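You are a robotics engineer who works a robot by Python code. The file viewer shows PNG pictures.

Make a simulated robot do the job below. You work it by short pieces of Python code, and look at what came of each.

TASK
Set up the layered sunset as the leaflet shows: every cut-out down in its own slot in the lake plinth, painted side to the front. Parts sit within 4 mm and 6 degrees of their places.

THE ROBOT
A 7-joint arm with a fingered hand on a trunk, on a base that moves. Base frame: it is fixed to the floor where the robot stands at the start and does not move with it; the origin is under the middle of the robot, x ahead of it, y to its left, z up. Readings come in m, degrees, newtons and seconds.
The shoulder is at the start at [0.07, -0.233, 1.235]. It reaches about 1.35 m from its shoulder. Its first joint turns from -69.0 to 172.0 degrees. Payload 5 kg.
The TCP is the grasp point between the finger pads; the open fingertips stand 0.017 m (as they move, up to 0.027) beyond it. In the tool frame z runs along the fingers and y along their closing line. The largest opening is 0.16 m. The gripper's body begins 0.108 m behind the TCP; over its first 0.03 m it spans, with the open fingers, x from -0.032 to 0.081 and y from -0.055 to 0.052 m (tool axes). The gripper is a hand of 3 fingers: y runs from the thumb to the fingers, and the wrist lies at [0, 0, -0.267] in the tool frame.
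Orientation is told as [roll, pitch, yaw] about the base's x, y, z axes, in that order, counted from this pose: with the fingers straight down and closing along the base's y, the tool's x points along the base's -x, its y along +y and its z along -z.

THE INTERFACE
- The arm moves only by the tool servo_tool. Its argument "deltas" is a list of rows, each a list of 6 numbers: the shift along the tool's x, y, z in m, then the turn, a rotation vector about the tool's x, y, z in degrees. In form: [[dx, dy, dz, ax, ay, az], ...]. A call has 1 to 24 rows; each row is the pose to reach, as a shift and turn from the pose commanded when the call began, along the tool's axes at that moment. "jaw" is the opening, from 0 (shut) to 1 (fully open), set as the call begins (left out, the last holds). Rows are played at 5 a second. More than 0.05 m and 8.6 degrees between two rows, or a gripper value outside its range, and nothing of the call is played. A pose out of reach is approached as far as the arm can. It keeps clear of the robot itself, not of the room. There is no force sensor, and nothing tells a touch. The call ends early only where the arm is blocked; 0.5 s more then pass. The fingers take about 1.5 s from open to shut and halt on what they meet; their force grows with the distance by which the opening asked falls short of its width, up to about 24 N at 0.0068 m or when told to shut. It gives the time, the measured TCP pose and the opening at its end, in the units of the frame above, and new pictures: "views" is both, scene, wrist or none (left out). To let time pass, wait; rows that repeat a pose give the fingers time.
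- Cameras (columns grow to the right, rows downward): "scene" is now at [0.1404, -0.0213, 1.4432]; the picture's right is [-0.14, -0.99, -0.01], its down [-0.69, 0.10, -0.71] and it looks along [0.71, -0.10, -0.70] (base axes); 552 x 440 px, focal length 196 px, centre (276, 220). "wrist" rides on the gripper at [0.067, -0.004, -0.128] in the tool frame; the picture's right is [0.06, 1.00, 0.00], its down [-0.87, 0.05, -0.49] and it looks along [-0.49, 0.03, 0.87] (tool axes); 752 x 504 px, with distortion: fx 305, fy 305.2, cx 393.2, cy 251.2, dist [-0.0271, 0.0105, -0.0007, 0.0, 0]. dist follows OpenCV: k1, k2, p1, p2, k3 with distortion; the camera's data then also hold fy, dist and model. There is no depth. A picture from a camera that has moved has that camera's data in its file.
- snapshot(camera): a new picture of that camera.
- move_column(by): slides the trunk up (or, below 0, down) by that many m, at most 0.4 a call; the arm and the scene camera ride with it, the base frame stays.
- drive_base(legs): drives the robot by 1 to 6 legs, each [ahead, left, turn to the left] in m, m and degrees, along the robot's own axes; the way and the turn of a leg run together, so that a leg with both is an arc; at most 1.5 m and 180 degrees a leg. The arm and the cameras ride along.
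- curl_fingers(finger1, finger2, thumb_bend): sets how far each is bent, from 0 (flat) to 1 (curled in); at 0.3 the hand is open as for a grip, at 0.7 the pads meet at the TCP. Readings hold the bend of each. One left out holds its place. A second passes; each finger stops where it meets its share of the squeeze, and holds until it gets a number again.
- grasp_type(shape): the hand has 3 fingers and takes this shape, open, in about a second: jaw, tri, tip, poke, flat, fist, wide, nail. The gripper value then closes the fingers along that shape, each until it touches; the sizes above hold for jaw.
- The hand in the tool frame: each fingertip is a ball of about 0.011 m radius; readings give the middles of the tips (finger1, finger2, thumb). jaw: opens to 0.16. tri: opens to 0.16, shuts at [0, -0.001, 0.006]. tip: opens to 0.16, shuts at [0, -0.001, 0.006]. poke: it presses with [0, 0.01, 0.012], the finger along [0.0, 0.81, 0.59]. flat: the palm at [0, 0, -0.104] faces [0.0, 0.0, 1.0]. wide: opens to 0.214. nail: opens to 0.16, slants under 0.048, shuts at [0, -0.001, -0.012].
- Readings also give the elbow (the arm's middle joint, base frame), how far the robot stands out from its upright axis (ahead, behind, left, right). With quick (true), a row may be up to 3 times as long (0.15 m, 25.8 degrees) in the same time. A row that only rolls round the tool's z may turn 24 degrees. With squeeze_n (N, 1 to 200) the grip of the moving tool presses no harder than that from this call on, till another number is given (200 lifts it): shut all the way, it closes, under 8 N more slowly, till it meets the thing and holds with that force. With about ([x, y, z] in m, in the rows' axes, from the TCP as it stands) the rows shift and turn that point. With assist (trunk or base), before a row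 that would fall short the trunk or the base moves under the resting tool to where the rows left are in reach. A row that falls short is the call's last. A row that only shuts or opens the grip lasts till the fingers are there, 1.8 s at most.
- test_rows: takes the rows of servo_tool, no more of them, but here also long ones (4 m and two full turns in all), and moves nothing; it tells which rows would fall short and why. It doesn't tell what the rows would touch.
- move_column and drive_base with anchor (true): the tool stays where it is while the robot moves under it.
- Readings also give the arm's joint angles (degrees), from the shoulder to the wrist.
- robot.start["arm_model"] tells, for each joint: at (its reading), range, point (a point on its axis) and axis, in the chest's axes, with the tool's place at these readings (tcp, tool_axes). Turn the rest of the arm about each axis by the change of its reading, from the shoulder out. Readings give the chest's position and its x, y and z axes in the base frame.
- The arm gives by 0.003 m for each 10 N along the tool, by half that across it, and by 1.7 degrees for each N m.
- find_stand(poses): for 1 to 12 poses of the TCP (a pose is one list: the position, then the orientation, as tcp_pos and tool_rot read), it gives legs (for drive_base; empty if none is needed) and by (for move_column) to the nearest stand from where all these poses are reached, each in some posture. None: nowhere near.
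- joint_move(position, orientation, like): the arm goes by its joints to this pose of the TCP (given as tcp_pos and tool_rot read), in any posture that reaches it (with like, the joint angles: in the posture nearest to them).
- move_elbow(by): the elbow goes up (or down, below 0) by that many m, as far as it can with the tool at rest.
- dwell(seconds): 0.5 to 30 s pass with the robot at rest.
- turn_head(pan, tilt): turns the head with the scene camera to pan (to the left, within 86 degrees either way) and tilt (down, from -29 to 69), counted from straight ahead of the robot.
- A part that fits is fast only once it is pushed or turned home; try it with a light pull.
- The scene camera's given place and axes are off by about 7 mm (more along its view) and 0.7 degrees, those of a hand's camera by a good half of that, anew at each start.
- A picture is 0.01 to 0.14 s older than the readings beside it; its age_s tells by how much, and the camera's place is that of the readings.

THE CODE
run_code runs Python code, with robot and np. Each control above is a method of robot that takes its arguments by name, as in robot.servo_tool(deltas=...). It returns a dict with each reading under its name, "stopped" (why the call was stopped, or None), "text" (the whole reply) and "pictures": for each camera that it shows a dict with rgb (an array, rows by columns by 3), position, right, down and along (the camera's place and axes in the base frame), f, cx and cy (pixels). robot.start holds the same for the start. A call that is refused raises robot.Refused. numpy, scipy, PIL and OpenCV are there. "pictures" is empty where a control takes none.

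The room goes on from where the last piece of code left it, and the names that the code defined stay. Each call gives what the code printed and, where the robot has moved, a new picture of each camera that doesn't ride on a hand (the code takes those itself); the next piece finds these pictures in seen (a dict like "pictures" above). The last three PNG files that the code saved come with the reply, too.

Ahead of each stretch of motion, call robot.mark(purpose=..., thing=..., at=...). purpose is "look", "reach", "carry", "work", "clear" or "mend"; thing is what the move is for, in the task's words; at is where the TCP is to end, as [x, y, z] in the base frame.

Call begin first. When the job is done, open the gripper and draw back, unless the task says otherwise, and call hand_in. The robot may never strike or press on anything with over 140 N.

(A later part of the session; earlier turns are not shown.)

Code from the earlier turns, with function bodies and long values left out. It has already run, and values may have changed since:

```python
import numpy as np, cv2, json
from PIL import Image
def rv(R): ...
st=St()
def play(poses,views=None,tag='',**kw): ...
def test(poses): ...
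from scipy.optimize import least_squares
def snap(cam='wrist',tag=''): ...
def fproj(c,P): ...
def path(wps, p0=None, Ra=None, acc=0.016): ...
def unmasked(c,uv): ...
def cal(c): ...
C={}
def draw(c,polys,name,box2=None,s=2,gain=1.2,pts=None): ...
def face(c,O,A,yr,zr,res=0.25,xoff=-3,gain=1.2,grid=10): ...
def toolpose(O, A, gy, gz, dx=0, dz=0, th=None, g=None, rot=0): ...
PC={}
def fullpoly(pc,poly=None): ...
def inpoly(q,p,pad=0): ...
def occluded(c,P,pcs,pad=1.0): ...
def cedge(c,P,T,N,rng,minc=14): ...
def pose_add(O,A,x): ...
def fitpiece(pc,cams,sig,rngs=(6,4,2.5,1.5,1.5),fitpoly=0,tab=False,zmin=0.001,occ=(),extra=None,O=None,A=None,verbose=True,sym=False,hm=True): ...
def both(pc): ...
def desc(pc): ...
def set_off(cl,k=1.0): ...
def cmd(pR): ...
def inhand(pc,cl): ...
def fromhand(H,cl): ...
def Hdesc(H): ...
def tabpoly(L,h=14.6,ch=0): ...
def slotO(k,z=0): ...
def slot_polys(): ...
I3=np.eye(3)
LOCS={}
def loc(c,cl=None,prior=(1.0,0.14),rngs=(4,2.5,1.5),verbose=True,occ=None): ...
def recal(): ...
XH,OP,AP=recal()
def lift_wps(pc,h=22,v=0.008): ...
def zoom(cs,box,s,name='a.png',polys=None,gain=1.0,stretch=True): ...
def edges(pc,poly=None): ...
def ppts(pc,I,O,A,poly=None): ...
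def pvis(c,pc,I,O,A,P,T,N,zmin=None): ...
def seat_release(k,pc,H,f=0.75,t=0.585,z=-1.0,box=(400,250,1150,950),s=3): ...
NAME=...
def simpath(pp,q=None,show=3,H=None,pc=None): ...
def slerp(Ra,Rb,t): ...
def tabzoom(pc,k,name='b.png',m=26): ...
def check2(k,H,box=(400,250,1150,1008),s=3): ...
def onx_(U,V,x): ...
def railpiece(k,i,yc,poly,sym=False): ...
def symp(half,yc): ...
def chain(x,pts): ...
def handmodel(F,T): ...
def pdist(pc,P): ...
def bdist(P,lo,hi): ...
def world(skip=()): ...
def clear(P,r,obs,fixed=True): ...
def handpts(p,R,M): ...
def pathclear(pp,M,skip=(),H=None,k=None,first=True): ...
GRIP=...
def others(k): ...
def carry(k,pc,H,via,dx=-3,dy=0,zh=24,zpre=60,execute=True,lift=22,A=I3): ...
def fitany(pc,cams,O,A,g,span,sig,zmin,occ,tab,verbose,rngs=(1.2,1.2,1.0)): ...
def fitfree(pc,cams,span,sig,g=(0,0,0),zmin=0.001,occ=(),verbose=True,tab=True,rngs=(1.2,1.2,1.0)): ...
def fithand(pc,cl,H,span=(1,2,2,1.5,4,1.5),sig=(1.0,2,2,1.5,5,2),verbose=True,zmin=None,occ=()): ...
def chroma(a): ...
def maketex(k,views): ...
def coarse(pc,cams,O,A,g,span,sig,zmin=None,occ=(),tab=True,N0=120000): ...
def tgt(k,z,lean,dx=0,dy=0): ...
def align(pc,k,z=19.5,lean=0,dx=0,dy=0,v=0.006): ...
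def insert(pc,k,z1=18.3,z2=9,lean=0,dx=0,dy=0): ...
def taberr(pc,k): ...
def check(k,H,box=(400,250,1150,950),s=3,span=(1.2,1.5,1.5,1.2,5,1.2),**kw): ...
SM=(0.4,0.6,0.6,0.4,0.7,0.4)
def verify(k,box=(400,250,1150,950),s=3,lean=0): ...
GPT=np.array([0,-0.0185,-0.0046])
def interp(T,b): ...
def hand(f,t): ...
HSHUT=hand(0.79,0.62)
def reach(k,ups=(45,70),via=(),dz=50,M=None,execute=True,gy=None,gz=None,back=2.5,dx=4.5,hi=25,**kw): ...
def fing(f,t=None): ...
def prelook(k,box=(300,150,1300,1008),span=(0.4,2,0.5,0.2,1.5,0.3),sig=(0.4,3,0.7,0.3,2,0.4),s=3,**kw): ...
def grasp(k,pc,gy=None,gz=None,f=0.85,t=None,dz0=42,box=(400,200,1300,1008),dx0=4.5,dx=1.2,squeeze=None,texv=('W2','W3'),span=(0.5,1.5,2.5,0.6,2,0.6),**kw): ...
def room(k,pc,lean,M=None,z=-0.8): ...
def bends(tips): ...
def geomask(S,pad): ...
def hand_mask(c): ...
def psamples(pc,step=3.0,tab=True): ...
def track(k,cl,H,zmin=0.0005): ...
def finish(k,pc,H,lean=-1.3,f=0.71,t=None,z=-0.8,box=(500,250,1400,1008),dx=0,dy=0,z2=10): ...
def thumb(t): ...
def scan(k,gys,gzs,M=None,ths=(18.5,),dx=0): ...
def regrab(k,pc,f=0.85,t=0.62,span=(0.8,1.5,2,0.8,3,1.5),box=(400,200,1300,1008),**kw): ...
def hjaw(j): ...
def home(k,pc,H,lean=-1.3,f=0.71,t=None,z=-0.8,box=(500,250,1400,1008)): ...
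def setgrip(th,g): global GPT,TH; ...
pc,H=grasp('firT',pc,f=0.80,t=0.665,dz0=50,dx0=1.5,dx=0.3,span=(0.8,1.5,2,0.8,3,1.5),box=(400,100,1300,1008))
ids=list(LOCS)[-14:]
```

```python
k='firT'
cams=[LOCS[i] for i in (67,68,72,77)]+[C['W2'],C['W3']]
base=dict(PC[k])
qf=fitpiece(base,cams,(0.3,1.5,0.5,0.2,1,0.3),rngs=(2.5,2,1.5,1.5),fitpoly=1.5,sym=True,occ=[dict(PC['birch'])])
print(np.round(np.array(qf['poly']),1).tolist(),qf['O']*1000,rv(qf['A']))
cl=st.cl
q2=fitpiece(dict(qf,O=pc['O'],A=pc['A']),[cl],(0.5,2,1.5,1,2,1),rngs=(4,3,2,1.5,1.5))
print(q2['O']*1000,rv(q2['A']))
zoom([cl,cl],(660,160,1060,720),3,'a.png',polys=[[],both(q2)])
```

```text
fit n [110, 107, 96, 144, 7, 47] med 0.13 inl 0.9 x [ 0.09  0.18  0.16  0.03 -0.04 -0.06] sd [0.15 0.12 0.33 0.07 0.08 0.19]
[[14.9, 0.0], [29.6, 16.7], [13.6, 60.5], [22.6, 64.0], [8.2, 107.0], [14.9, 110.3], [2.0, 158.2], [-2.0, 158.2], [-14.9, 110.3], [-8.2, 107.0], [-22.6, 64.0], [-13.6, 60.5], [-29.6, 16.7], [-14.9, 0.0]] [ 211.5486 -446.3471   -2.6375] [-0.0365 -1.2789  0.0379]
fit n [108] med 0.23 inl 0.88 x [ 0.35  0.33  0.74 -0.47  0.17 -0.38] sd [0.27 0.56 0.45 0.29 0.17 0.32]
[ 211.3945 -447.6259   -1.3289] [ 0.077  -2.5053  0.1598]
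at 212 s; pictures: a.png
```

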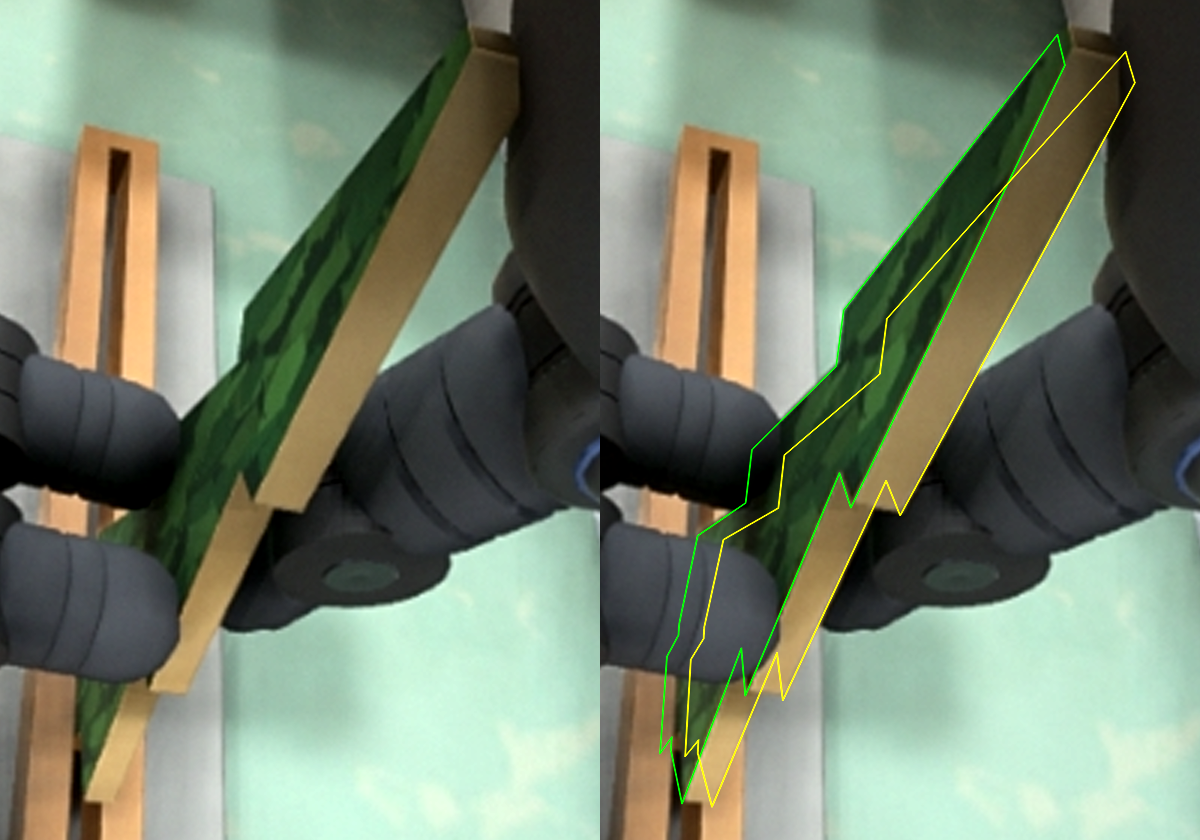

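```python
def xedges(pc,O,A,poly=None,tab=False):
    p=np.array(pc['poly'] if poly is None else poly,float);p0=np.array(pc['poly'],float);out=[]
    for i in range(len(p)):
        a=p0[i]-p0[i-1] if i>0 else np.array([1.,0]);b=p0[i+1]-p0[i] if i<len(p)-1 else np.array([1.,0])
        if np.linalg.norm(a)<1.5 or np.linalg.norm(b)<1.5: continue
        a/=np.linalg.norm(a);b/=np.linalg.norm(b)
        if a[0]*b[1]-a[1]*b[0]<0.3 and a@b>0 or a[0]*b[1]-a[1]*b[0]<0: continue
        n=np.array([a[1]+b[1],-a[0]-b[0]]);n/=np.linalg.norm(n)
        for x in (-1.5,0,1.5): out.append([x,*p[i],0,*n])
    o=np.array(out);return o[:,:3]/1000@A.T+O,np.tile(A[:,0],(len(o),1)),o[:,3:]@A.T
def xvis(c,pc,O,A,P,N):
    o=A.T@(c['position']-O)*1000;q=(P+N*0.0005-O)@A*1000;pa=fullpoly(pc);ok=np.ones(len(P),bool)
    for t in np.linspace(0.002,0.6,120):
        h=q+(o-q)*t;ok&=~((np.abs(h[:,0])<3)&inpoly(pa,h[:,1:]))
    return ok
def polish(pc,cams,sig=(0.7,1,1,0.6,0.8,0.6),rngs=(2.5,1.8,1.3),tab=True,zmin=None,occ=(),wx=1.5,fitpoly=0,sym=False,verbose=True):
    O,A=pc['O'],pc['A'];I=psamples(pc,tab=tab);p0=np.array(pc['poly'],float);x=np.zeros(6+(p0.size if fitpoly else 0));sig=np.array(sig,float)
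    def pol(x):
        if not fitpoly: return p0
        d=x[6:].reshape(-1,2).copy();d[0,1]=d[-1,1]=0
        if sym: d=(d+d[::-1]*[-1,1])/2
        return p0+d
    def allp(x):
        Ox,Ax=pose_add(O,A,x);a=ppts(pc,I,Ox,Ax,pol(x));b=xedges(pc,Ox,Ax,pol(x));return [np.r_[u,v] for u,v in zip(a,b)]
    nI=len(I)
    for rng in rngs:
        Ox,Ax=pose_add(O,A,x);P,T,N=allp(x);ms=[];w=np.r_[np.ones(nI),np.full(len(P)-nI,wx)]
        for c in cams:
            m,n,ok=cedge(c,P,T,N,min(rng,1.5));m2,n2,ok2=cedge(c,P[nI:],T[nI:],N[nI:],rng,minc=10);m[nI:],n[nI:],ok[nI:]=m2,n2,ok2
            ok[:nI]&=pvis(c,pc,I,Ox,Ax,P[:nI],T[:nI],N[:nI],zmin);ok[nI:]&=xvis(c,pc,Ox,Ax,P[nI:],N[nI:])&(np.linalg.norm(fproj(c,P[nI:]+T[nI:]*0.003)-fproj(c,P[nI:]),axis=1)>2)
            if zmin is not None: ok&=P[:,2]>zmin
            ok&=unmasked(c,m)
            if occ: ok&=~occluded(c,P,occ)
            ms.append((m,n,ok))
        ne=sum(m[2].sum() for m in ms)
        def f(x):
            P=allp(x)[0];r=[((fproj(c,P[ok])-m[ok])*n[ok]).sum(1)*w[ok] for c,(m,n,ok) in zip(cams,ms)]+[x[:6]/sig*0.5]
            if fitpoly: r.append(x[6:]/fitpoly*0.5)
            return np.concatenate(r)
        def loss(z):
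            r=np.array([np.log1p(z),1/(1+z),-1/(1+z)**2]);r[0,ne:]=z[ne:];r[1,ne:]=1;r[2,ne:]=0;return r
        s=least_squares(f,x,loss=loss,f_scale=0.4*rng);x=s.x
    Ox,Ax=pose_add(O,A,x);out=dict(pc,O=Ox,A=Ax,poly=[tuple(np.round(q,2)) for q in pol(x)])
    if verbose: print('polish n',[(int(m[2][:nI].sum()),int(m[2][nI:].sum())) for m in ms],'med',round(np.median(np.abs(s.fun[:ne])),2),'x',np.round(x[:6],2),desc(out))
    return out
p_=np.array(qf['poly']);p_[6]=[1.8,159.5];p_[7]=[-1.8,159.5];qf['poly']=[tuple(v) for v in p_]
qf=polish(qf,cams[:4],(0.3,1,0.5,0.2,1,0.3),tab=False,zmin=0.001,occ=[PC['birch']],fitpoly=1.0,sym=True)
print(np.round(np.array(qf['poly']),1).tolist())
q2=polish(dict(qf,O=q2['O'],A=q2['A']),[cl],(0.7,2,2,1,1,1),rngs=(3,2.5,1.8,1.3),tab=False,zmin=0.001)
zoom([cl,cl],(660,160,1060,720),3,'a.png',polys=[[],both(q2)]);print(Hdesc(inhand(q2,cl)))
```

```text
polish n [(110, 14), (113, 14), (97, 15), (141, 16)] med 0.13 x [ 0.05  0.04  0.02  0.02 -0.02 -0.03] O [ 211.6 -446.3   -2.6] rot [-0.02 -1.3   0.01]
[[15.0, 0.0], [29.6, 16.9], [13.5, 60.6], [22.7, 63.8], [8.2, 107.1], [14.9, 110.1], [1.6, 159.7], [-1.6, 159.7], [-14.9, 110.1], [-8.2, 107.1], [-22.7, 63.8], [-13.5, 60.6], [-29.6, 16.9], [-15.0, 0.0]]
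polish n [(110, 11)] med 0.23 x [ 0.25  0.83 -0.74 -0.08  0.12  0.19] O [ 211.7 -446.8   -2.1] rot [-0.01 -2.39  0.35]
grip point in piece [-1.3 -0.2 66.5] piece rot in hand [ 0.05 -1.29  0.06]
at 212 s; pictures: a.png
```

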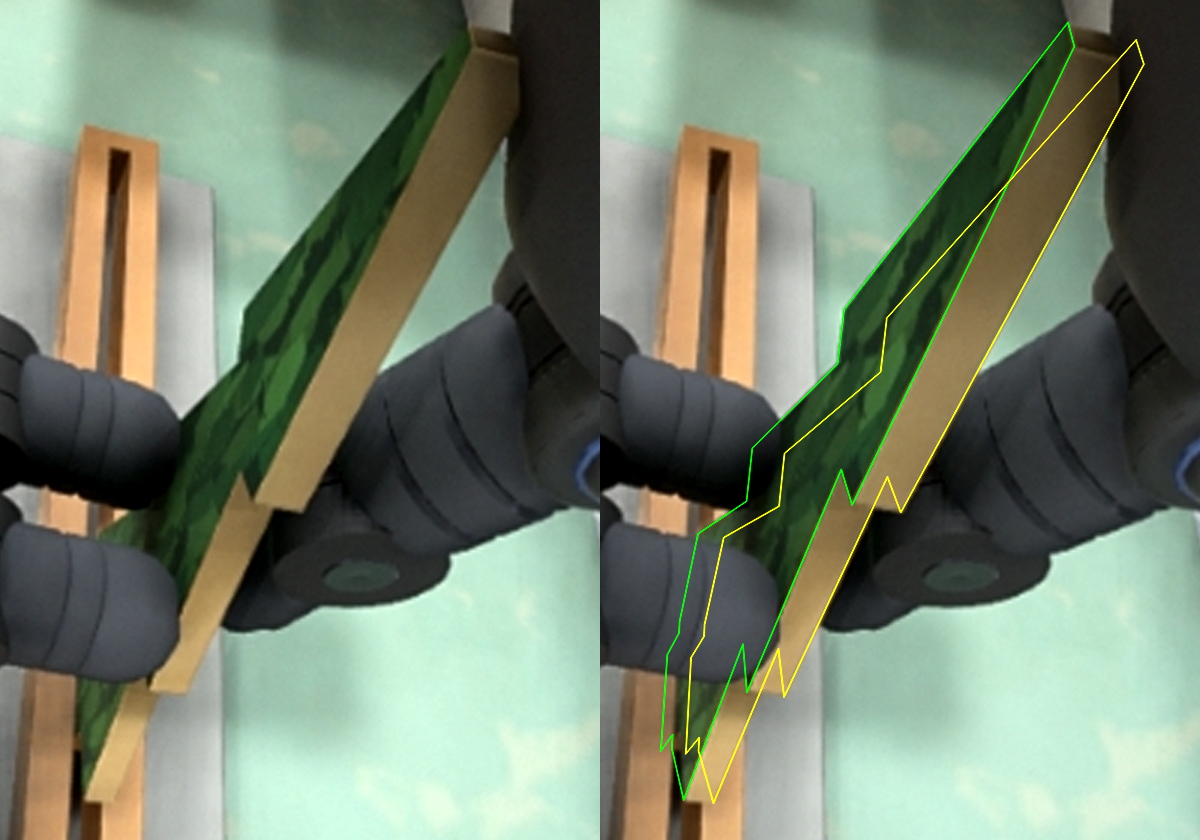

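```python
PC['firT'].update(poly=qf['poly']);pc=dict(q2,k='firT');H=inhand(pc,cl)
def check(k,H,box=(400,250,1150,950),s=3,span=(1.2,1.5,1.5,1.2,5,1.2),pol=True,**kw):
    c=snap();cl=loc(c,occ=others(k)+[dict(PC[k],**dict(zip('OA',fromhand(H,cal(c)))))]);st.cl=cl
    pc,H=fithand(PC[k],cl,H,span=span,**kw)
    if pol: pc=polish(pc,[cl]);H=inhand(pc,cl);print(Hdesc(H))
    taberr(pc,k);draw(cl,slot_polys()+both(pc),'a.png',box,s=s);tabzoom(pc,k)
    return pc,H
HSHUT0=HSHUT;HSHUT=hand(0.76,0.65)
viaT=[(195,-440,80,0.15),(-62,-260,85,0.7),(-66,-40,70,1)]
pp=carry('firT',pc,H,via=viaT,lift=24,dx=0,dy=0,zpre=52,execute=False)
```

```text
hand  14:14birch 15:15birch
piece 0:-3rail1 1:-3rail1 2:2rail1 3:11rail1 4:21fence 7:3boat 8:7boat 23:16plinth 24:4plinth
25
every row is in reach
fingertips at the last pose, as now bent (base frame): [[0.572, 0.337, 0.974], [0.569, 0.366, 0.974], [0.594, 0.354, 0.968]]
at 212 s; pictures: scene
```

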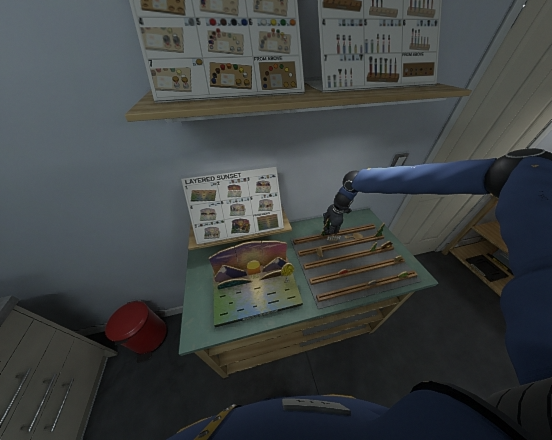

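```python
viaT=[(195,-442,104,0.15),(-76,-270,100,0.7),(-76,-50,74,1)]
pp=carry('firT',pc,H,via=viaT,lift=24,dx=0,dy=0,zpre=52)
pc,H=check('firT',H,span=(1.2,1.5,2,1.2,3,1.5),box=(400,100,1150,900))
print(st.last['bend'],st.last['fingertips'])
```

```text
hand  
piece 0:-3rail1 1:-3rail1 2:2rail1 3:11rail1 8:24boat 24:16plinth 25:4plinth
26
t 218.7 p [0.5726 0.3537 0.9688] err mm [ 0.6  3.5 -1.3] deg [0.16 0.11 0.25] w 0.0143
loc n 62 0 med 0.158 x [-0.34 -0.31  0.8  -0.   -0.02 -0.05]
fit n [132] med 0.1 inl 0.98 x [-0.38  0.22  0.41  0.2   0.14  0.24] sd [0.1  0.26 0.33 0.15 0.07 0.19]
coarse [ 1.1 -0.6 -0.   0.  -1.6 -0.3] score 4.56 next 4.45 O [-16.  153.2  22.5] rot [ 0.63 -1.56  0.17]
grip point in piece [-2.5  0.1 66.5] piece rot in hand [ 0.38 -2.81  0.16]
polish n [(136, 14)] med 0.13 x [ 0.06  0.15 -0.6  -0.22  0.11  0.19] O [-16.  153.3  21.9] rot [ 0.41 -1.45  0.35]
grip point in piece [-2.7 -0.3 67.1] piece rot in hand [ 0.16 -2.7   0.34]
tab corner errors [4.4 3.4 6. ] [4.5 3.4 5.8]
[0.77, 0.76, 0.67] [[0.0152, -0.0014, -0.0058], [-0.015, -0.0013, -0.0066], [-0.0001, -0.0221, 0.007]]
at 219 s; pictures: scene, a.png, b.png
```

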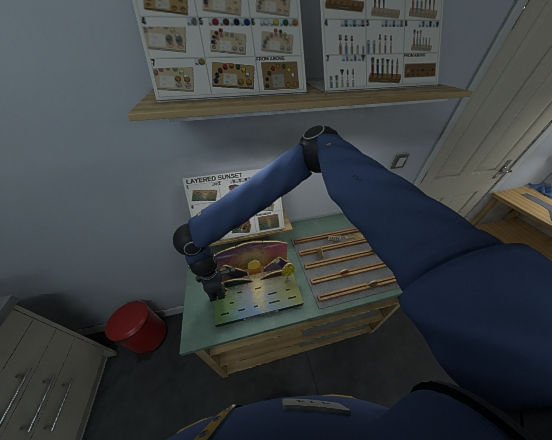

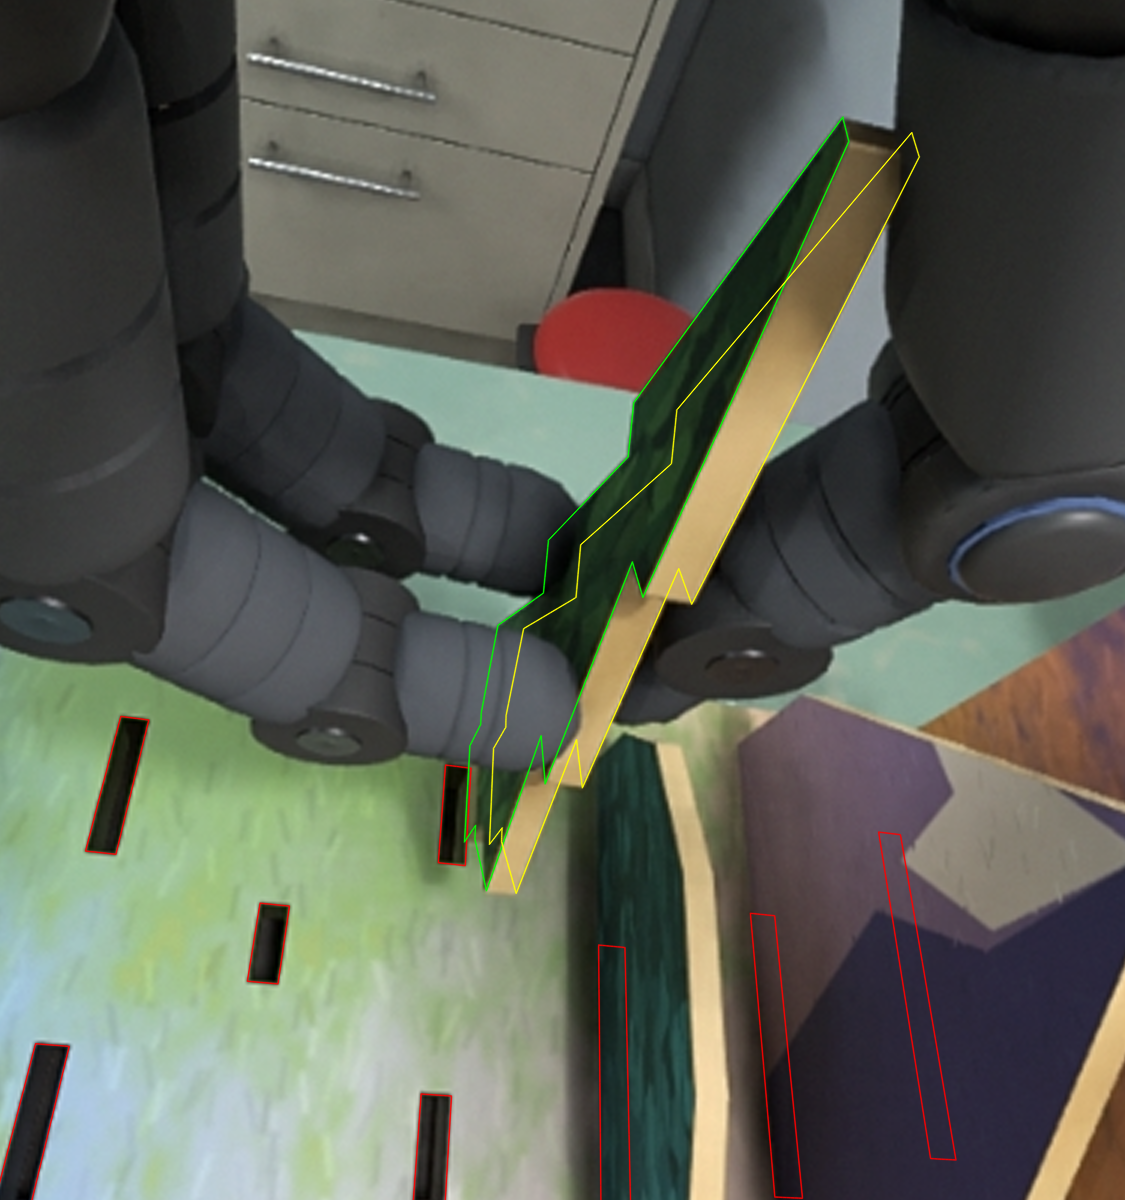

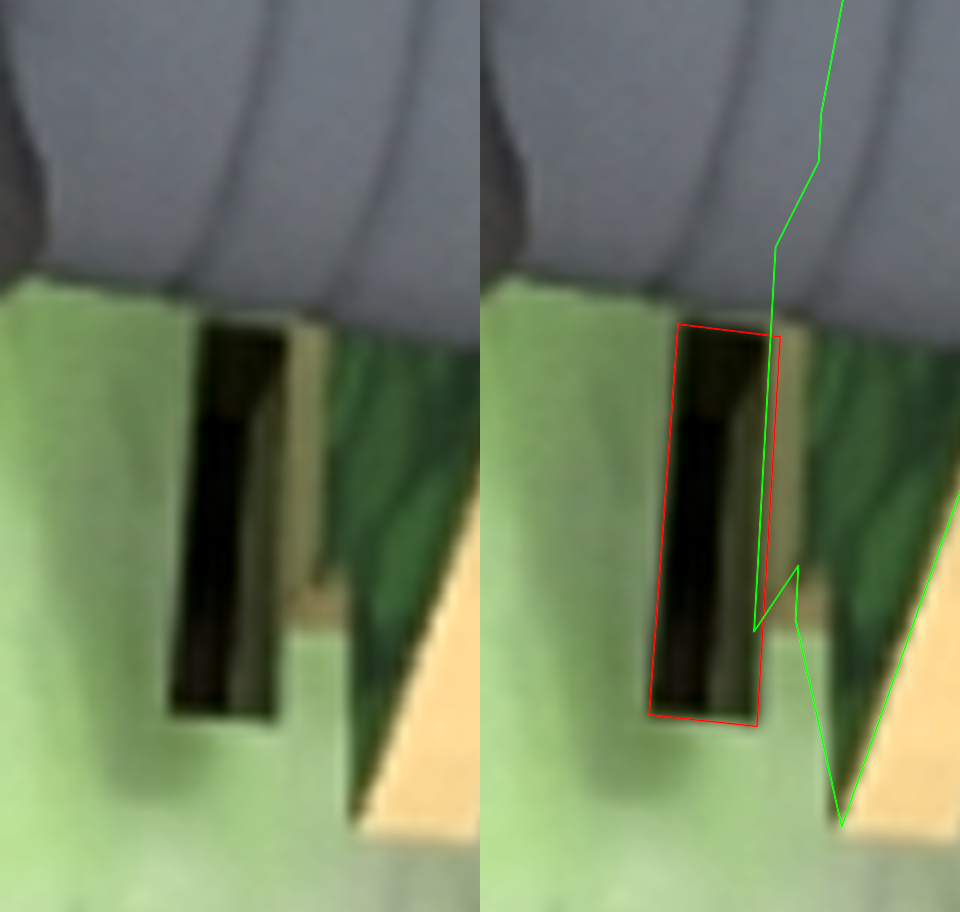

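```python
align(pc,'firT',z=19.8,lean=0,dx=-0.2)
pc,H=check('firT',H,span=SM,box=(400,100,1150,900))
```

```text
t 219.3 p [0.5694 0.3495 0.9674] err mm [-0.4  2.3 -0.9] deg [ 0.4  -0.11  0.1 ] w 0.0143
loc n 60 0 med 0.127 x [-0.3   0.2   0.62 -0.03 -0.01 -0.06]
fit n [135] med 0.11 inl 0.99 x [-0.62 -1.5   0.87 -0.5   0.22  0.05] sd [0.11 0.29 0.33 0.16 0.08 0.2 ]
coarse [ 0.2  0.7 -0.4  0.7 -0.3 -0.1] score 4.53 next 0.00 O [-20.6 149.6  20.4] rot [ 0.33 -0.24 -0.24]
grip point in piece [-2.6 -0.2 66.6] piece rot in hand [ 0.56 -2.85  0.25]
polish n [(133, 14)] med 0.14 x [ 0.01  0.04 -0.41 -0.23  0.12  0.09] O [-20.5 149.7  20. ] rot [ 0.1  -0.12 -0.16]
grip point in piece [-2.7 -0.5 67. ] piece rot in hand [ 0.33 -2.73  0.33]
tab corner errors [-0.5 -0.3  4.1] [-0.5 -0.3  4. ]
at 219 s; pictures: scene, a.png, b.png
```

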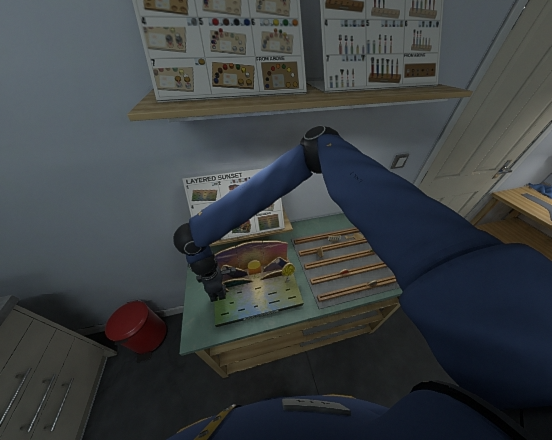

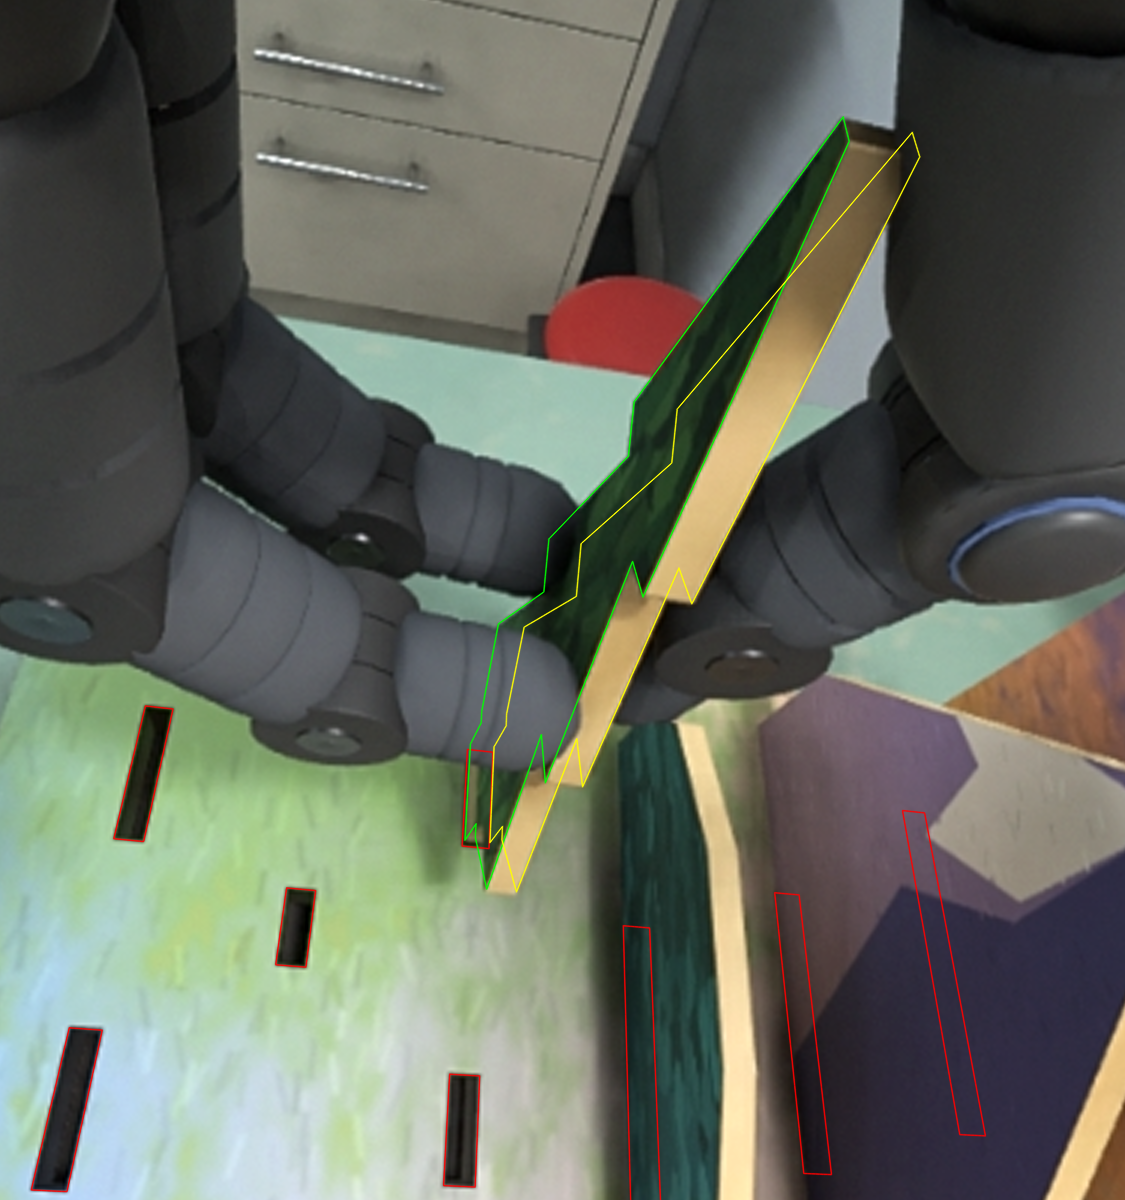

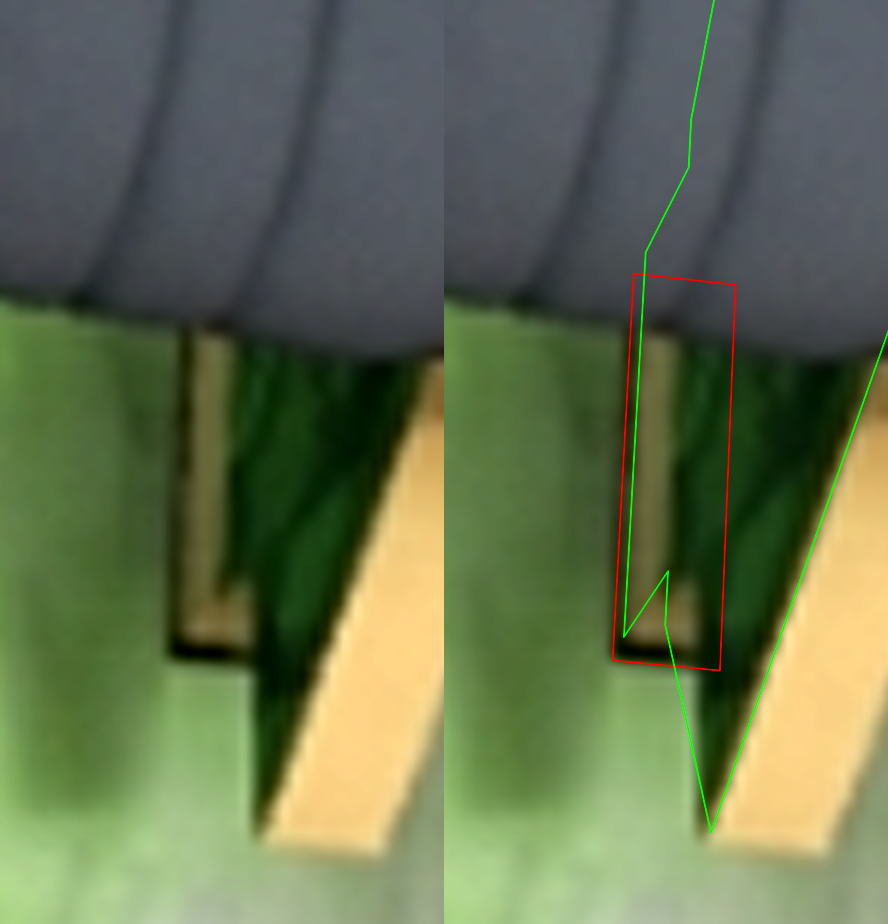

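```python
pc,H=finish('firT',pc,H,lean=0,f=0.70,t=0.615,dx=-0.2,box=(400,100,1150,900))
```

```text
t 220.5 p [0.5696 0.3502 0.9577] err mm [-0.7  2.6 -0.6] deg [-0.01 -0.07 -0.26] w 0.0143
loc n 59 0 med 0.153 x [-0.64 -0.31  1.47 -0.01 -0.08  0.  ]
fit n [116] med 0.1 inl 0.98 x [-0.38 -0.24  0.43  0.01  0.16  0.34] sd [0.14 0.28 0.3  0.17 0.09 0.19]
coarse [ 0.2 -0.3 -0.1  0.  -0.4 -0.2] score 4.60 next 0.00 O [-20.6 149.3  10.6] rot [-0.08 -0.42 -0.04]
grip point in piece [-2.7 -0.  66.6] piece rot in hand [ 0.49 -3.03  0.39] rel slot [-0.6 -0.7 10.6] [-0.08 -0.42 -0.04]
t 221.6 p [0.5694 0.3507 0.948 ] err mm [-1.7  2.8  1. ] deg [ 0.01 -0.09 -0.3 ] w 0.0144
bend [0.7, 0.7, 0.61] tips [[0.0155, 0.0097, 0.0062], [-0.0154, 0.0096, 0.0058], [0.0003, -0.0298, 0.0051]] w 0.0283 
loc n 54 0 med 0.164 x [-0.59 -0.33  0.91 -0.01 -0.05 -0.04]
fit n [152] med 0.1 inl 0.97 x [-0.49 -0.19  1.02  0.17  0.09 -0.06] sd [0.12 0.22 0.28 0.15 0.08 0.14]
coarse [ 0.5  0.   0.4  0.1 -0.3  0.1] score 4.40 next 0.00 O [-19.9 149.9   1.3] rot [ 0.2  -0.2   0.07]
rel slot [ 0.1 -0.1  1.3]
room (np.float64(18.33447257955086), 'hillL')
at 223 s; pictures: scene, a.png
```

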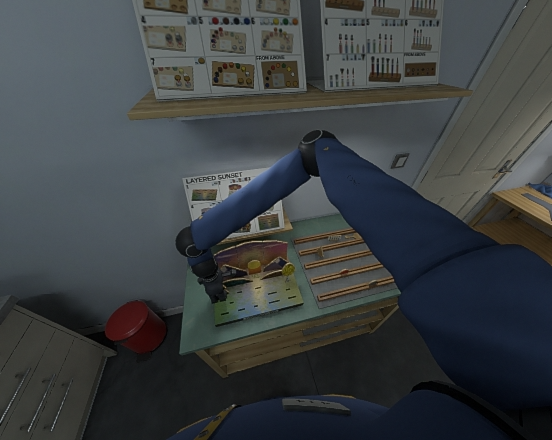

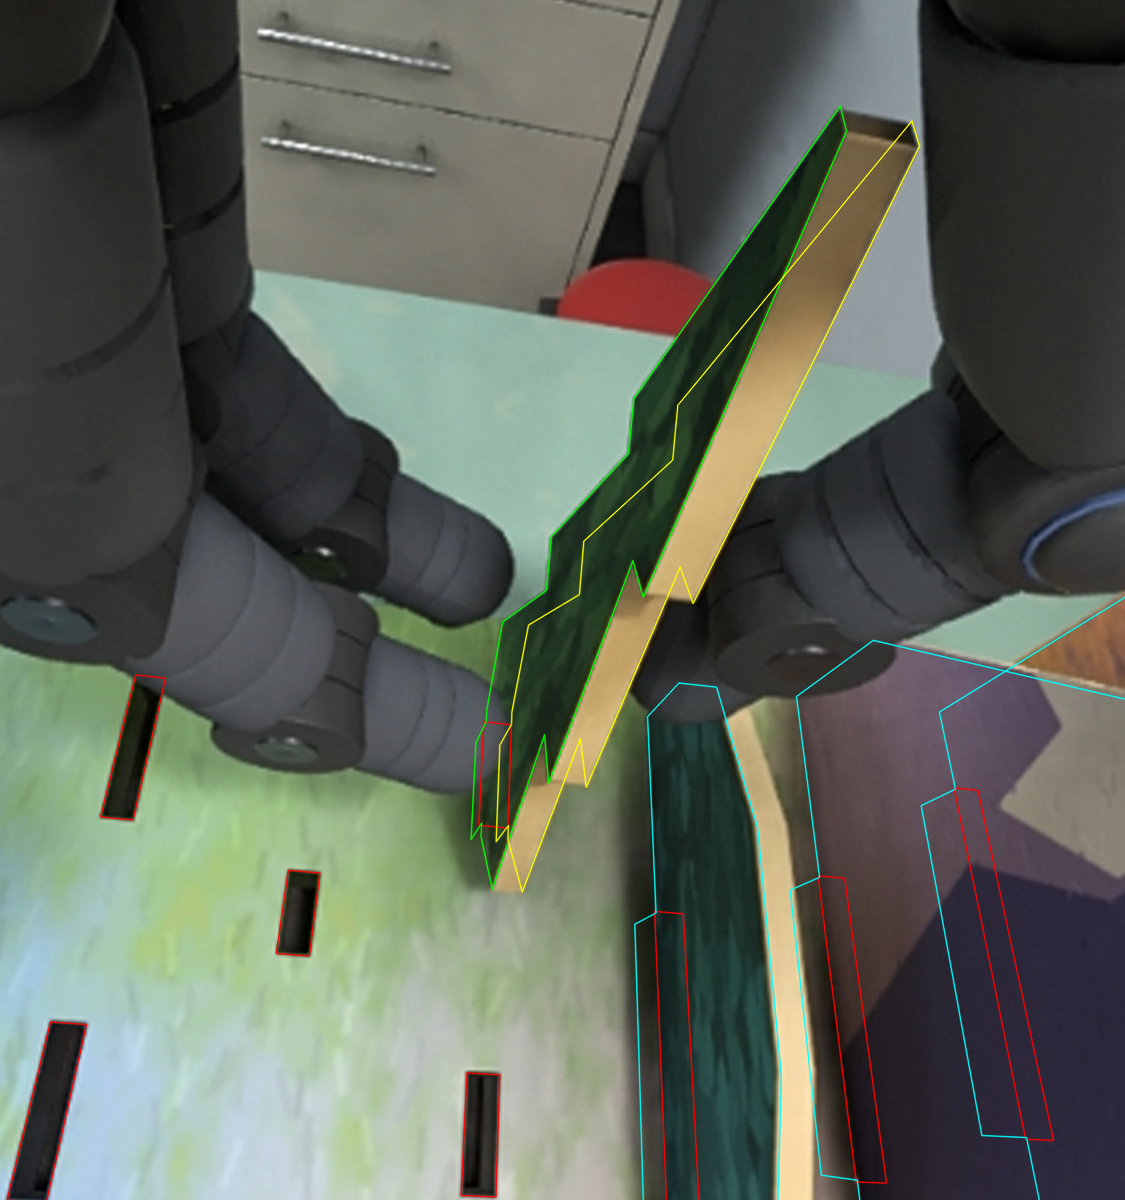

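```python
HOPEN=hand(*bends(st.last['fingertips']))
def grasp(k,pc,gy=None,gz=None,f=0.85,t=None,dz0=42,box=(400,200,1300,1008),dx0=4.5,dx=1.2,jaw=None,texv=('W2','W3'),span=(0.5,1.5,2.5,0.6,2,0.6),zmin=0.001,tab=False,**kw):
    gy=GRIP[k][0] if gy is None else gy;gz=GRIP[k][1] if gz is None else gz
    set_off(st.cl,0.85);P=lambda dz,dx: cmd(toolpose(pc['O'],pc['A'],gy,gz,dz=dz,dx=dx,**kw))
    play(path([P(dz0,dx0)+(0.004,0.01),P(5,dx0)+(0.003,0.012),P(0,dx)+(0,0.004)]),**({} if jaw is None else dict(jaw=jaw)))
    fing(f,t)
    c=snap();cl=loc(c,occ=others(k)+[pc]);st.cl=cl
    maketex(k,[st.pre]+[((C[v] if v in C else LOCS[v]),pc) for v in texv])
    q=fitfree(dict(pc,k=k,O=pc['O']+[0,0,0.001]),[cl],span,(0.7,2,3,1,3,1),occ=others(k),zmin=zmin)
    q=polish(q,[cl],tab=tab,zmin=zmin,occ=others(k))
    H=inhand(q,cl);print(Hdesc(H));draw(cl,both(q),'a.png',box,s=3);return q,H
def exitw(w):
    # waypoints relative to the present tool pose, in plinth axes (mm)
    return [(st.p+AP@np.array(v[:3])/1000,st.R,v[3],v[4]) for v in w]
def reach2(k,ex,via=(),dz=50,dx=0,hi=25,execute=True,M=None,**kw):
    pc=PC[k];gy,gz=GRIP[k];pre=toolpose(pc['O'],pc['A'],gy,gz,dz=dz,dx=dx,**kw);w=exitw(ex)
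    for v in via: 
        R=slerp(st.R,pre[1],v[3] if len(v)>3 else 1);w.append((OP+AP@np.array(v[:3])/1000-R@GPT,R,0.08,0.042))
    h=toolpose(pc['O'],pc['A'],gy,gz,dz=dz+hi,dx=dx,**kw)
    pp=path(w+[(h[0],h[1],0.03,0.042),(pre[0],pre[1],0,0.02)])
    pathclear(pp,HOPEN if M is None else M);print(len(pp),test(pp[::-2][::-1])[:40] if not execute else '')
    if execute:
        robot.mark(purpose='reach',thing=NAME[k],at=[float(x) for x in toolpose(pc['O'],pc['A'],gy,gz,**kw)[0]]);play(pp)
    return pp
setgrip(11,(-3.2,2.9));GRIP['firM']=(0,50);k='firM';q=PC[k];HJ=hjaw(0.15);HSHUT=hand(0.72,0.675)
for dz in (70,40,20,0):
    a=toolpose(q['O'],q['A'],0,50,dz=dz,dx=0);print(dz,clear(*handpts(*a,HJ),{'m':q},False),clear(*handpts(*a,HJ),world((k,))))
a=toolpose(slotO(k),I3,0,50);print('seat',clear(*handpts(*a,HSHUT),world((k,))),clear(*handpts(*a,HJ),world((k,))))
exT=[(0,0,8,0.004,0.008),(1,-12,40,0.02,0.03),(0,-70,110,0.04,0.042)]
pp=reach2('firM',exT,via=[(-10,-100,205,0.3),(90,-560,185,0.9)],dz=75,dx=-6,hi=25,execute=False)
simpath(pp,show=5)
```

```text
70 (np.float64(9.670132842836495), 'm') (np.float64(66.43537405199028), 'cabin')
40 (np.float64(7.392816482026401), 'm') (np.float64(41.99602503398721), 'cabin')
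20 (np.float64(7.392816482026365), 'm') (np.float64(29.058378558799973), 'cabin')
0 (np.float64(7.3928164820264115), 'm') (np.float64(18.75446470216123), 'cabin')
seat (np.float64(11.616884917242), 'hillL') (np.float64(6.652017751319395), 'hillL')
hand  0:5firT 1:5firT 2:5firT 3:11firT 24:19firM 25:12firM
26 every row is in reach
fingertips at the 
0 [  90    1 -117  108  -66  -18   11] 0.0 tcp [-30. 147.  78.] low 67 elb [  -4. -221.  625.] wr [-62. 156. 434.] 
5 [ 100   16 -116  123  -67  -14    8] 0.0 tcp [-24.  13. 189.] low 178 elb [ -36. -367.  724.] wr [-64.  19. 546.] 
10 [ 104   39 -121  125  -63  -14  -14] 0.0 tcp [   6. -192.  203.] low 192 elb [-153. -564.  738.] wr [ -37. -195.  560.] 
15 [ 106   57 -125  115  -60   -9  -41] 0.0 tcp [  50. -394.  194.] low 183 elb [-286. -676.  717.] wr [  -5. -403.  550.] 
20 [ 105   65 -126   96  -57    0  -66] 0.0 tcp [  93. -597.  178.] low 167 elb [-353. -711.  695.] wr [  24. -597.  533.] 
25 [  97   63 -126   76  -51    9  -80] 0.0 tcp [ 119. -737.  124.] low 113 elb [-335. -705.  663.] wr [  47. -724.  477.]
at 223 s; pictures: scene
```

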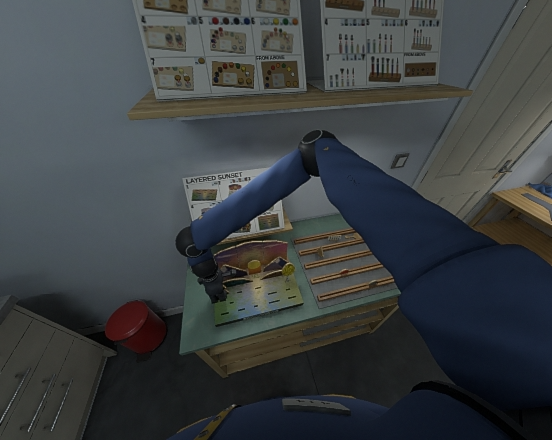

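```python
_play=play
def fit24(pp):
    n=len(pp)
    if n<=24: return pp
    seq=[(st.p,st.R)]+pp;out=[]
    for t in np.arange(1,25)*n/24:
        i=min(int(t),n-1);u=t-i;out.append((seq[i][0]+(seq[i+1][0]-seq[i][0])*u,slerp(seq[i][1],seq[i+1][1],u)))
    s_=[seq[0]]+out
    if max(np.linalg.norm(s_[i+1][0]-s_[i][0]) for i in range(24))<0.0495 and max(np.linalg.norm(rv(s_[i][1].T@s_[i+1][1])) for i in range(24))<8.5: return out
    return pp
def play(poses,**kw): return _play(fit24(poses),**kw)
pp=reach2('firM',exT,via=[(-10,-100,205,0.3),(90,-560,185,0.9)],dz=75,dx=-6,hi=25)
pc=prelook('firM',span=(0.4,2,0.5,0.3,2,0.5),box=(200,150,1300,1008))
```

```text
hand  0:5firT 1:5firT 2:5firT 3:11firT 24:19firM 25:12firM
26 
t 228.1 p [ 0.8099 -0.5131  1.0038] err mm [-0.4  4.   1.1] deg [0.19 0.29 0.09] w 0.0286
loc n 0 451 med 0.072 x [-1.23  0.26  0.6   0.04 -0.04  0.02]
fit n [72] med 0.23 inl 0.83 x [ 0.31  0.34  0.15  0.02 -0.06  0.04] sd [0.26 0.54 0.65 0.27 0.16 0.37]
coarse [-0.1 -0.7  0.3 -0.1 -0.  -0. ] score 3.96 next 0.00 O [ 128.7 -737.8   -2.8] rot [-0.09 -0.17 -0.03]
at 228 s; pictures: scene, a.png
```

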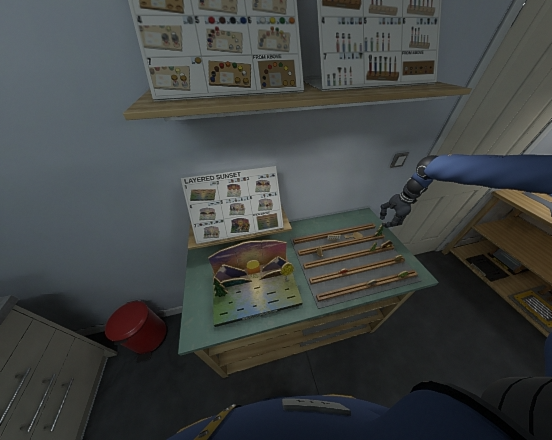

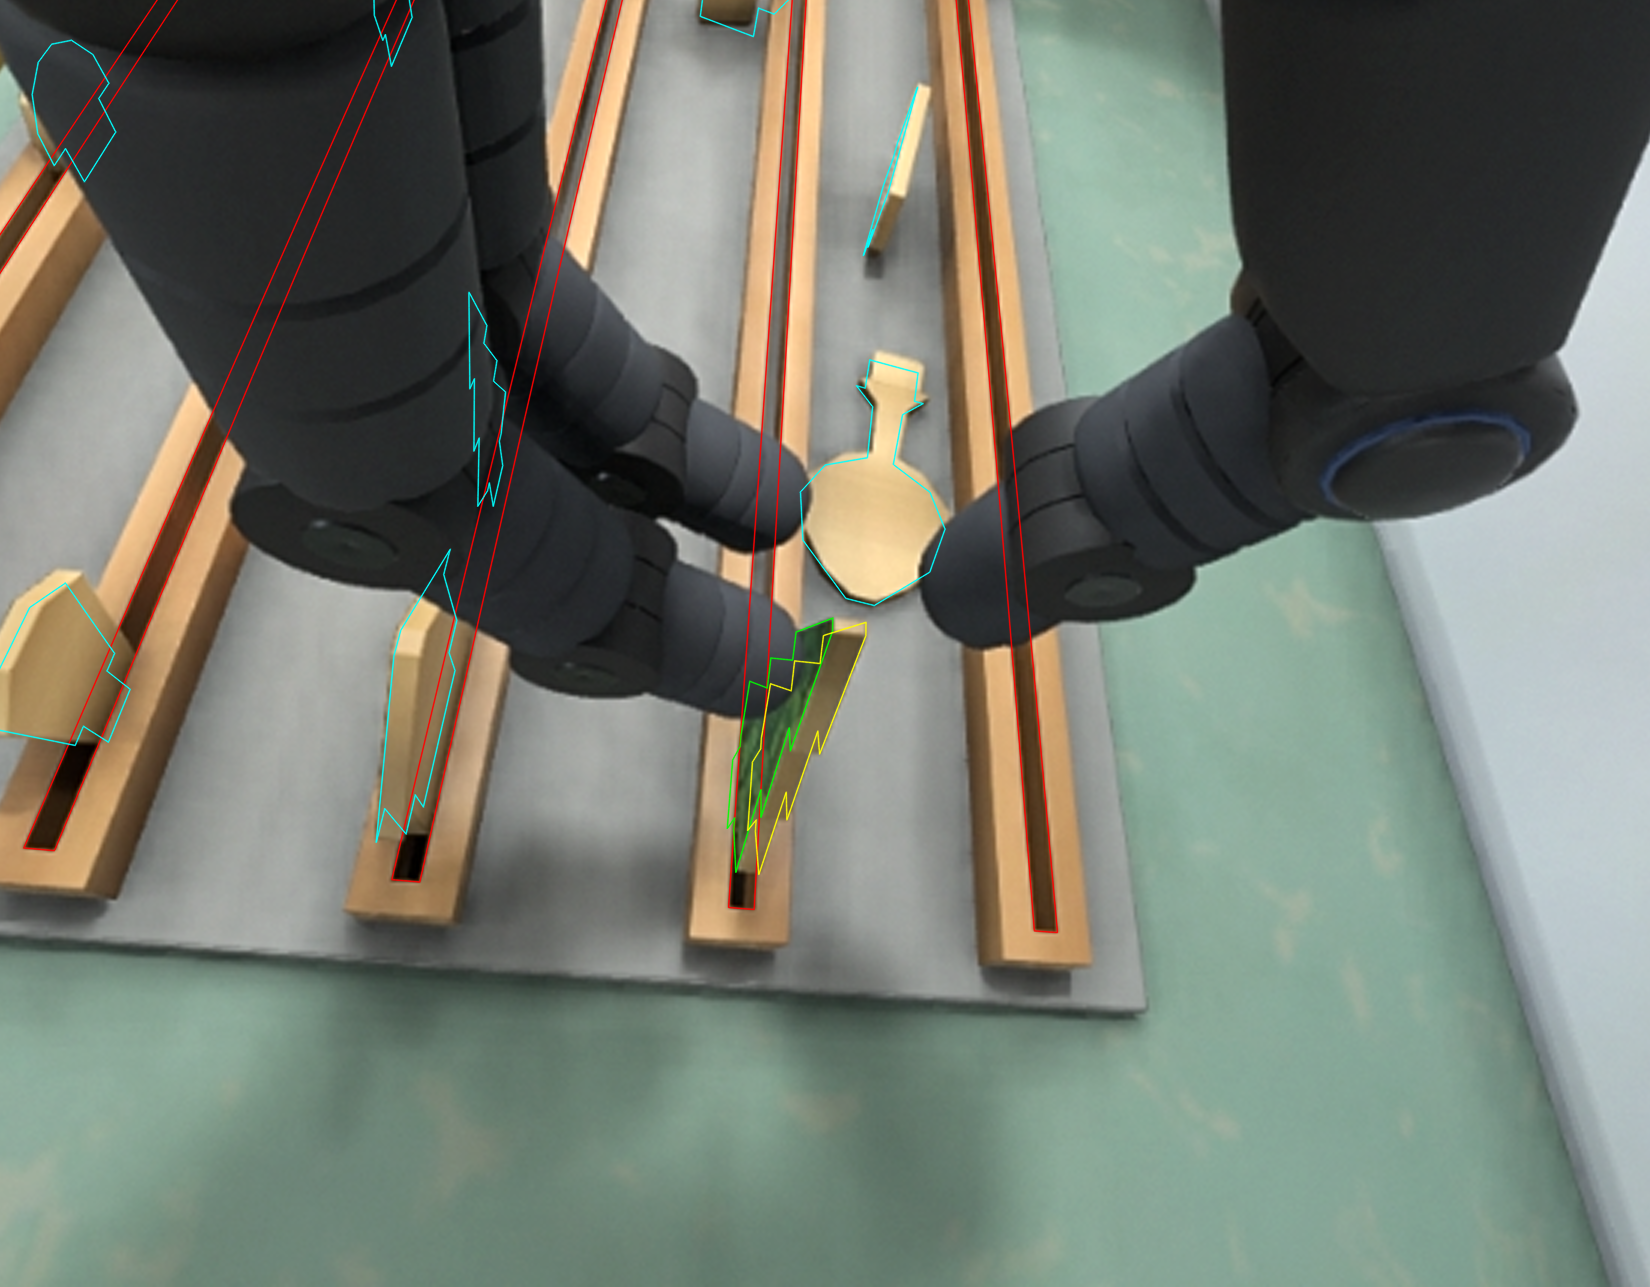

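```python
def viewsof(k,minn=25,maxd=0.42,extra=()):
    q=PC[k];I=psamples(q,tab=False);P,T,N=ppts(q,I,q['O'],q['A']);out=[]
    for i,c in list(LOCS.items()):
        d=np.linalg.norm(c['position']-q['O'])
        if d>maxd or ((P-c['position'])@c['along']).min()<0.02: continue
        uv=fproj(c,P);ok=(uv[:,0]>4)&(uv[:,0]<747)&(uv[:,1]>3)&(uv[:,1]<500)&unmasked(c,uv)&pvis(c,q,I,q['O'],q['A'],P,T,N,0.001)
        if ok.sum()>=minn: out.append((i,int(ok.sum()),np.round((c['position']-q['O'])@q['A']*1000).astype(int).tolist()))
    return out
print({k:C[k]['id'] for k in C});print(viewsof('firM'))
```

```text
{'W0': 1, 'W1': 3, 'W2': 5, 'W3': 6, 'W4': 7, 'W5': 8, 'W6': 9, 'W7': 10, 'W8': 11, 'W9': 12, 'P1': 13, 'P3': 27, 'P4': 30}
[(21, 131, [35, -40, 331]), (22, 125, [36, -40, 281]), (28, 49, [-358, 103, 99]), (29, 49, [-358, 103, 99]), (83, 82, [-37, -66, 256])]
at 228 s; pictures: none, as the robot has not moved
```

```python
def facegrid(k,cams,q=None,yr=(-40,40),zr=(-10,120),res=0.2,name='b.png',xoff=-3):
    q=PC[k] if q is None else q;ims=[]
    for c in cams:
        im=face(c,q['O'],q['A'],yr,zr,res,xoff=xoff,grid=0).copy();p=np.array(list(q['poly'])+tabpoly(q['L']))
        cv2.polylines(im,[np.round(np.c_[(yr[1]-p[:,0])/res,(zr[1]-p[:,1])/res]*16).astype(np.int32)],True,(255,0,0),1,cv2.LINE_AA,4);ims.append(im)
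    Image.fromarray(np.concatenate(ims,1)).save(name)
print({n:np.round((C[n]['position']-PC['firM']['O'])*1000).astype(int).tolist() for n in C})
cams=[C['W2'],C['W3'],LOCS[21],LOCS[22],LOCS[28],LOCS[83]]
qf=polish(dict(PC['firM'],O=pc['O'],A=pc['A']),cams,(0.3,1,0.5,0.2,1,0.3),tab=False,zmin=0.001,occ=[PC['cabin']],fitpoly=1.0,sym=True)
print(np.round(np.array(qf['poly']),1).tolist())
facegrid('firM',[C['W2'],C['W3'],LOCS[28],LOCS[83]],qf)
```

```text
{'W0': [-335, -216, 368], 'W1': [-314, -35, 368], 'W2': [-321, 122, 303], 'W3': [-280, 300, 279], 'W4': [-258, 642, 254], 'W5': [-242, 772, 274], 'W6': [-126, 782, 365], 'W7': [-99, 770, 401], 'W8': [-95, 559, 315], 'W9': [-95, 559, 315], 'P1': [14, 104, 306], 'P3': [-421, 114, 105], 'P4': [-372, 98, 172]}
polish n [(107, 0), (34, 10), (106, 23), (103, 23), (30, 0), (75, 14)] med 0.22 x [ 0.02  0.39 -0.29  0.16  0.02 -0.01] O [ 128.7 -737.4   -3.1] rot [ 0.07 -0.15 -0.05]
[[13.1, 0.0], [26.1, 11.1], [12.0, 43.1], [19.6, 45.6], [7.4, 75.4], [13.0, 77.7], [1.3, 112.5], [-1.3, 112.5], [-13.0, 77.7], [-7.4, 75.4], [-19.6, 45.6], [-12.0, 43.1], [-26.1, 11.1], [-13.1, 0.0]]
at 228 s; pictures: b.png
```

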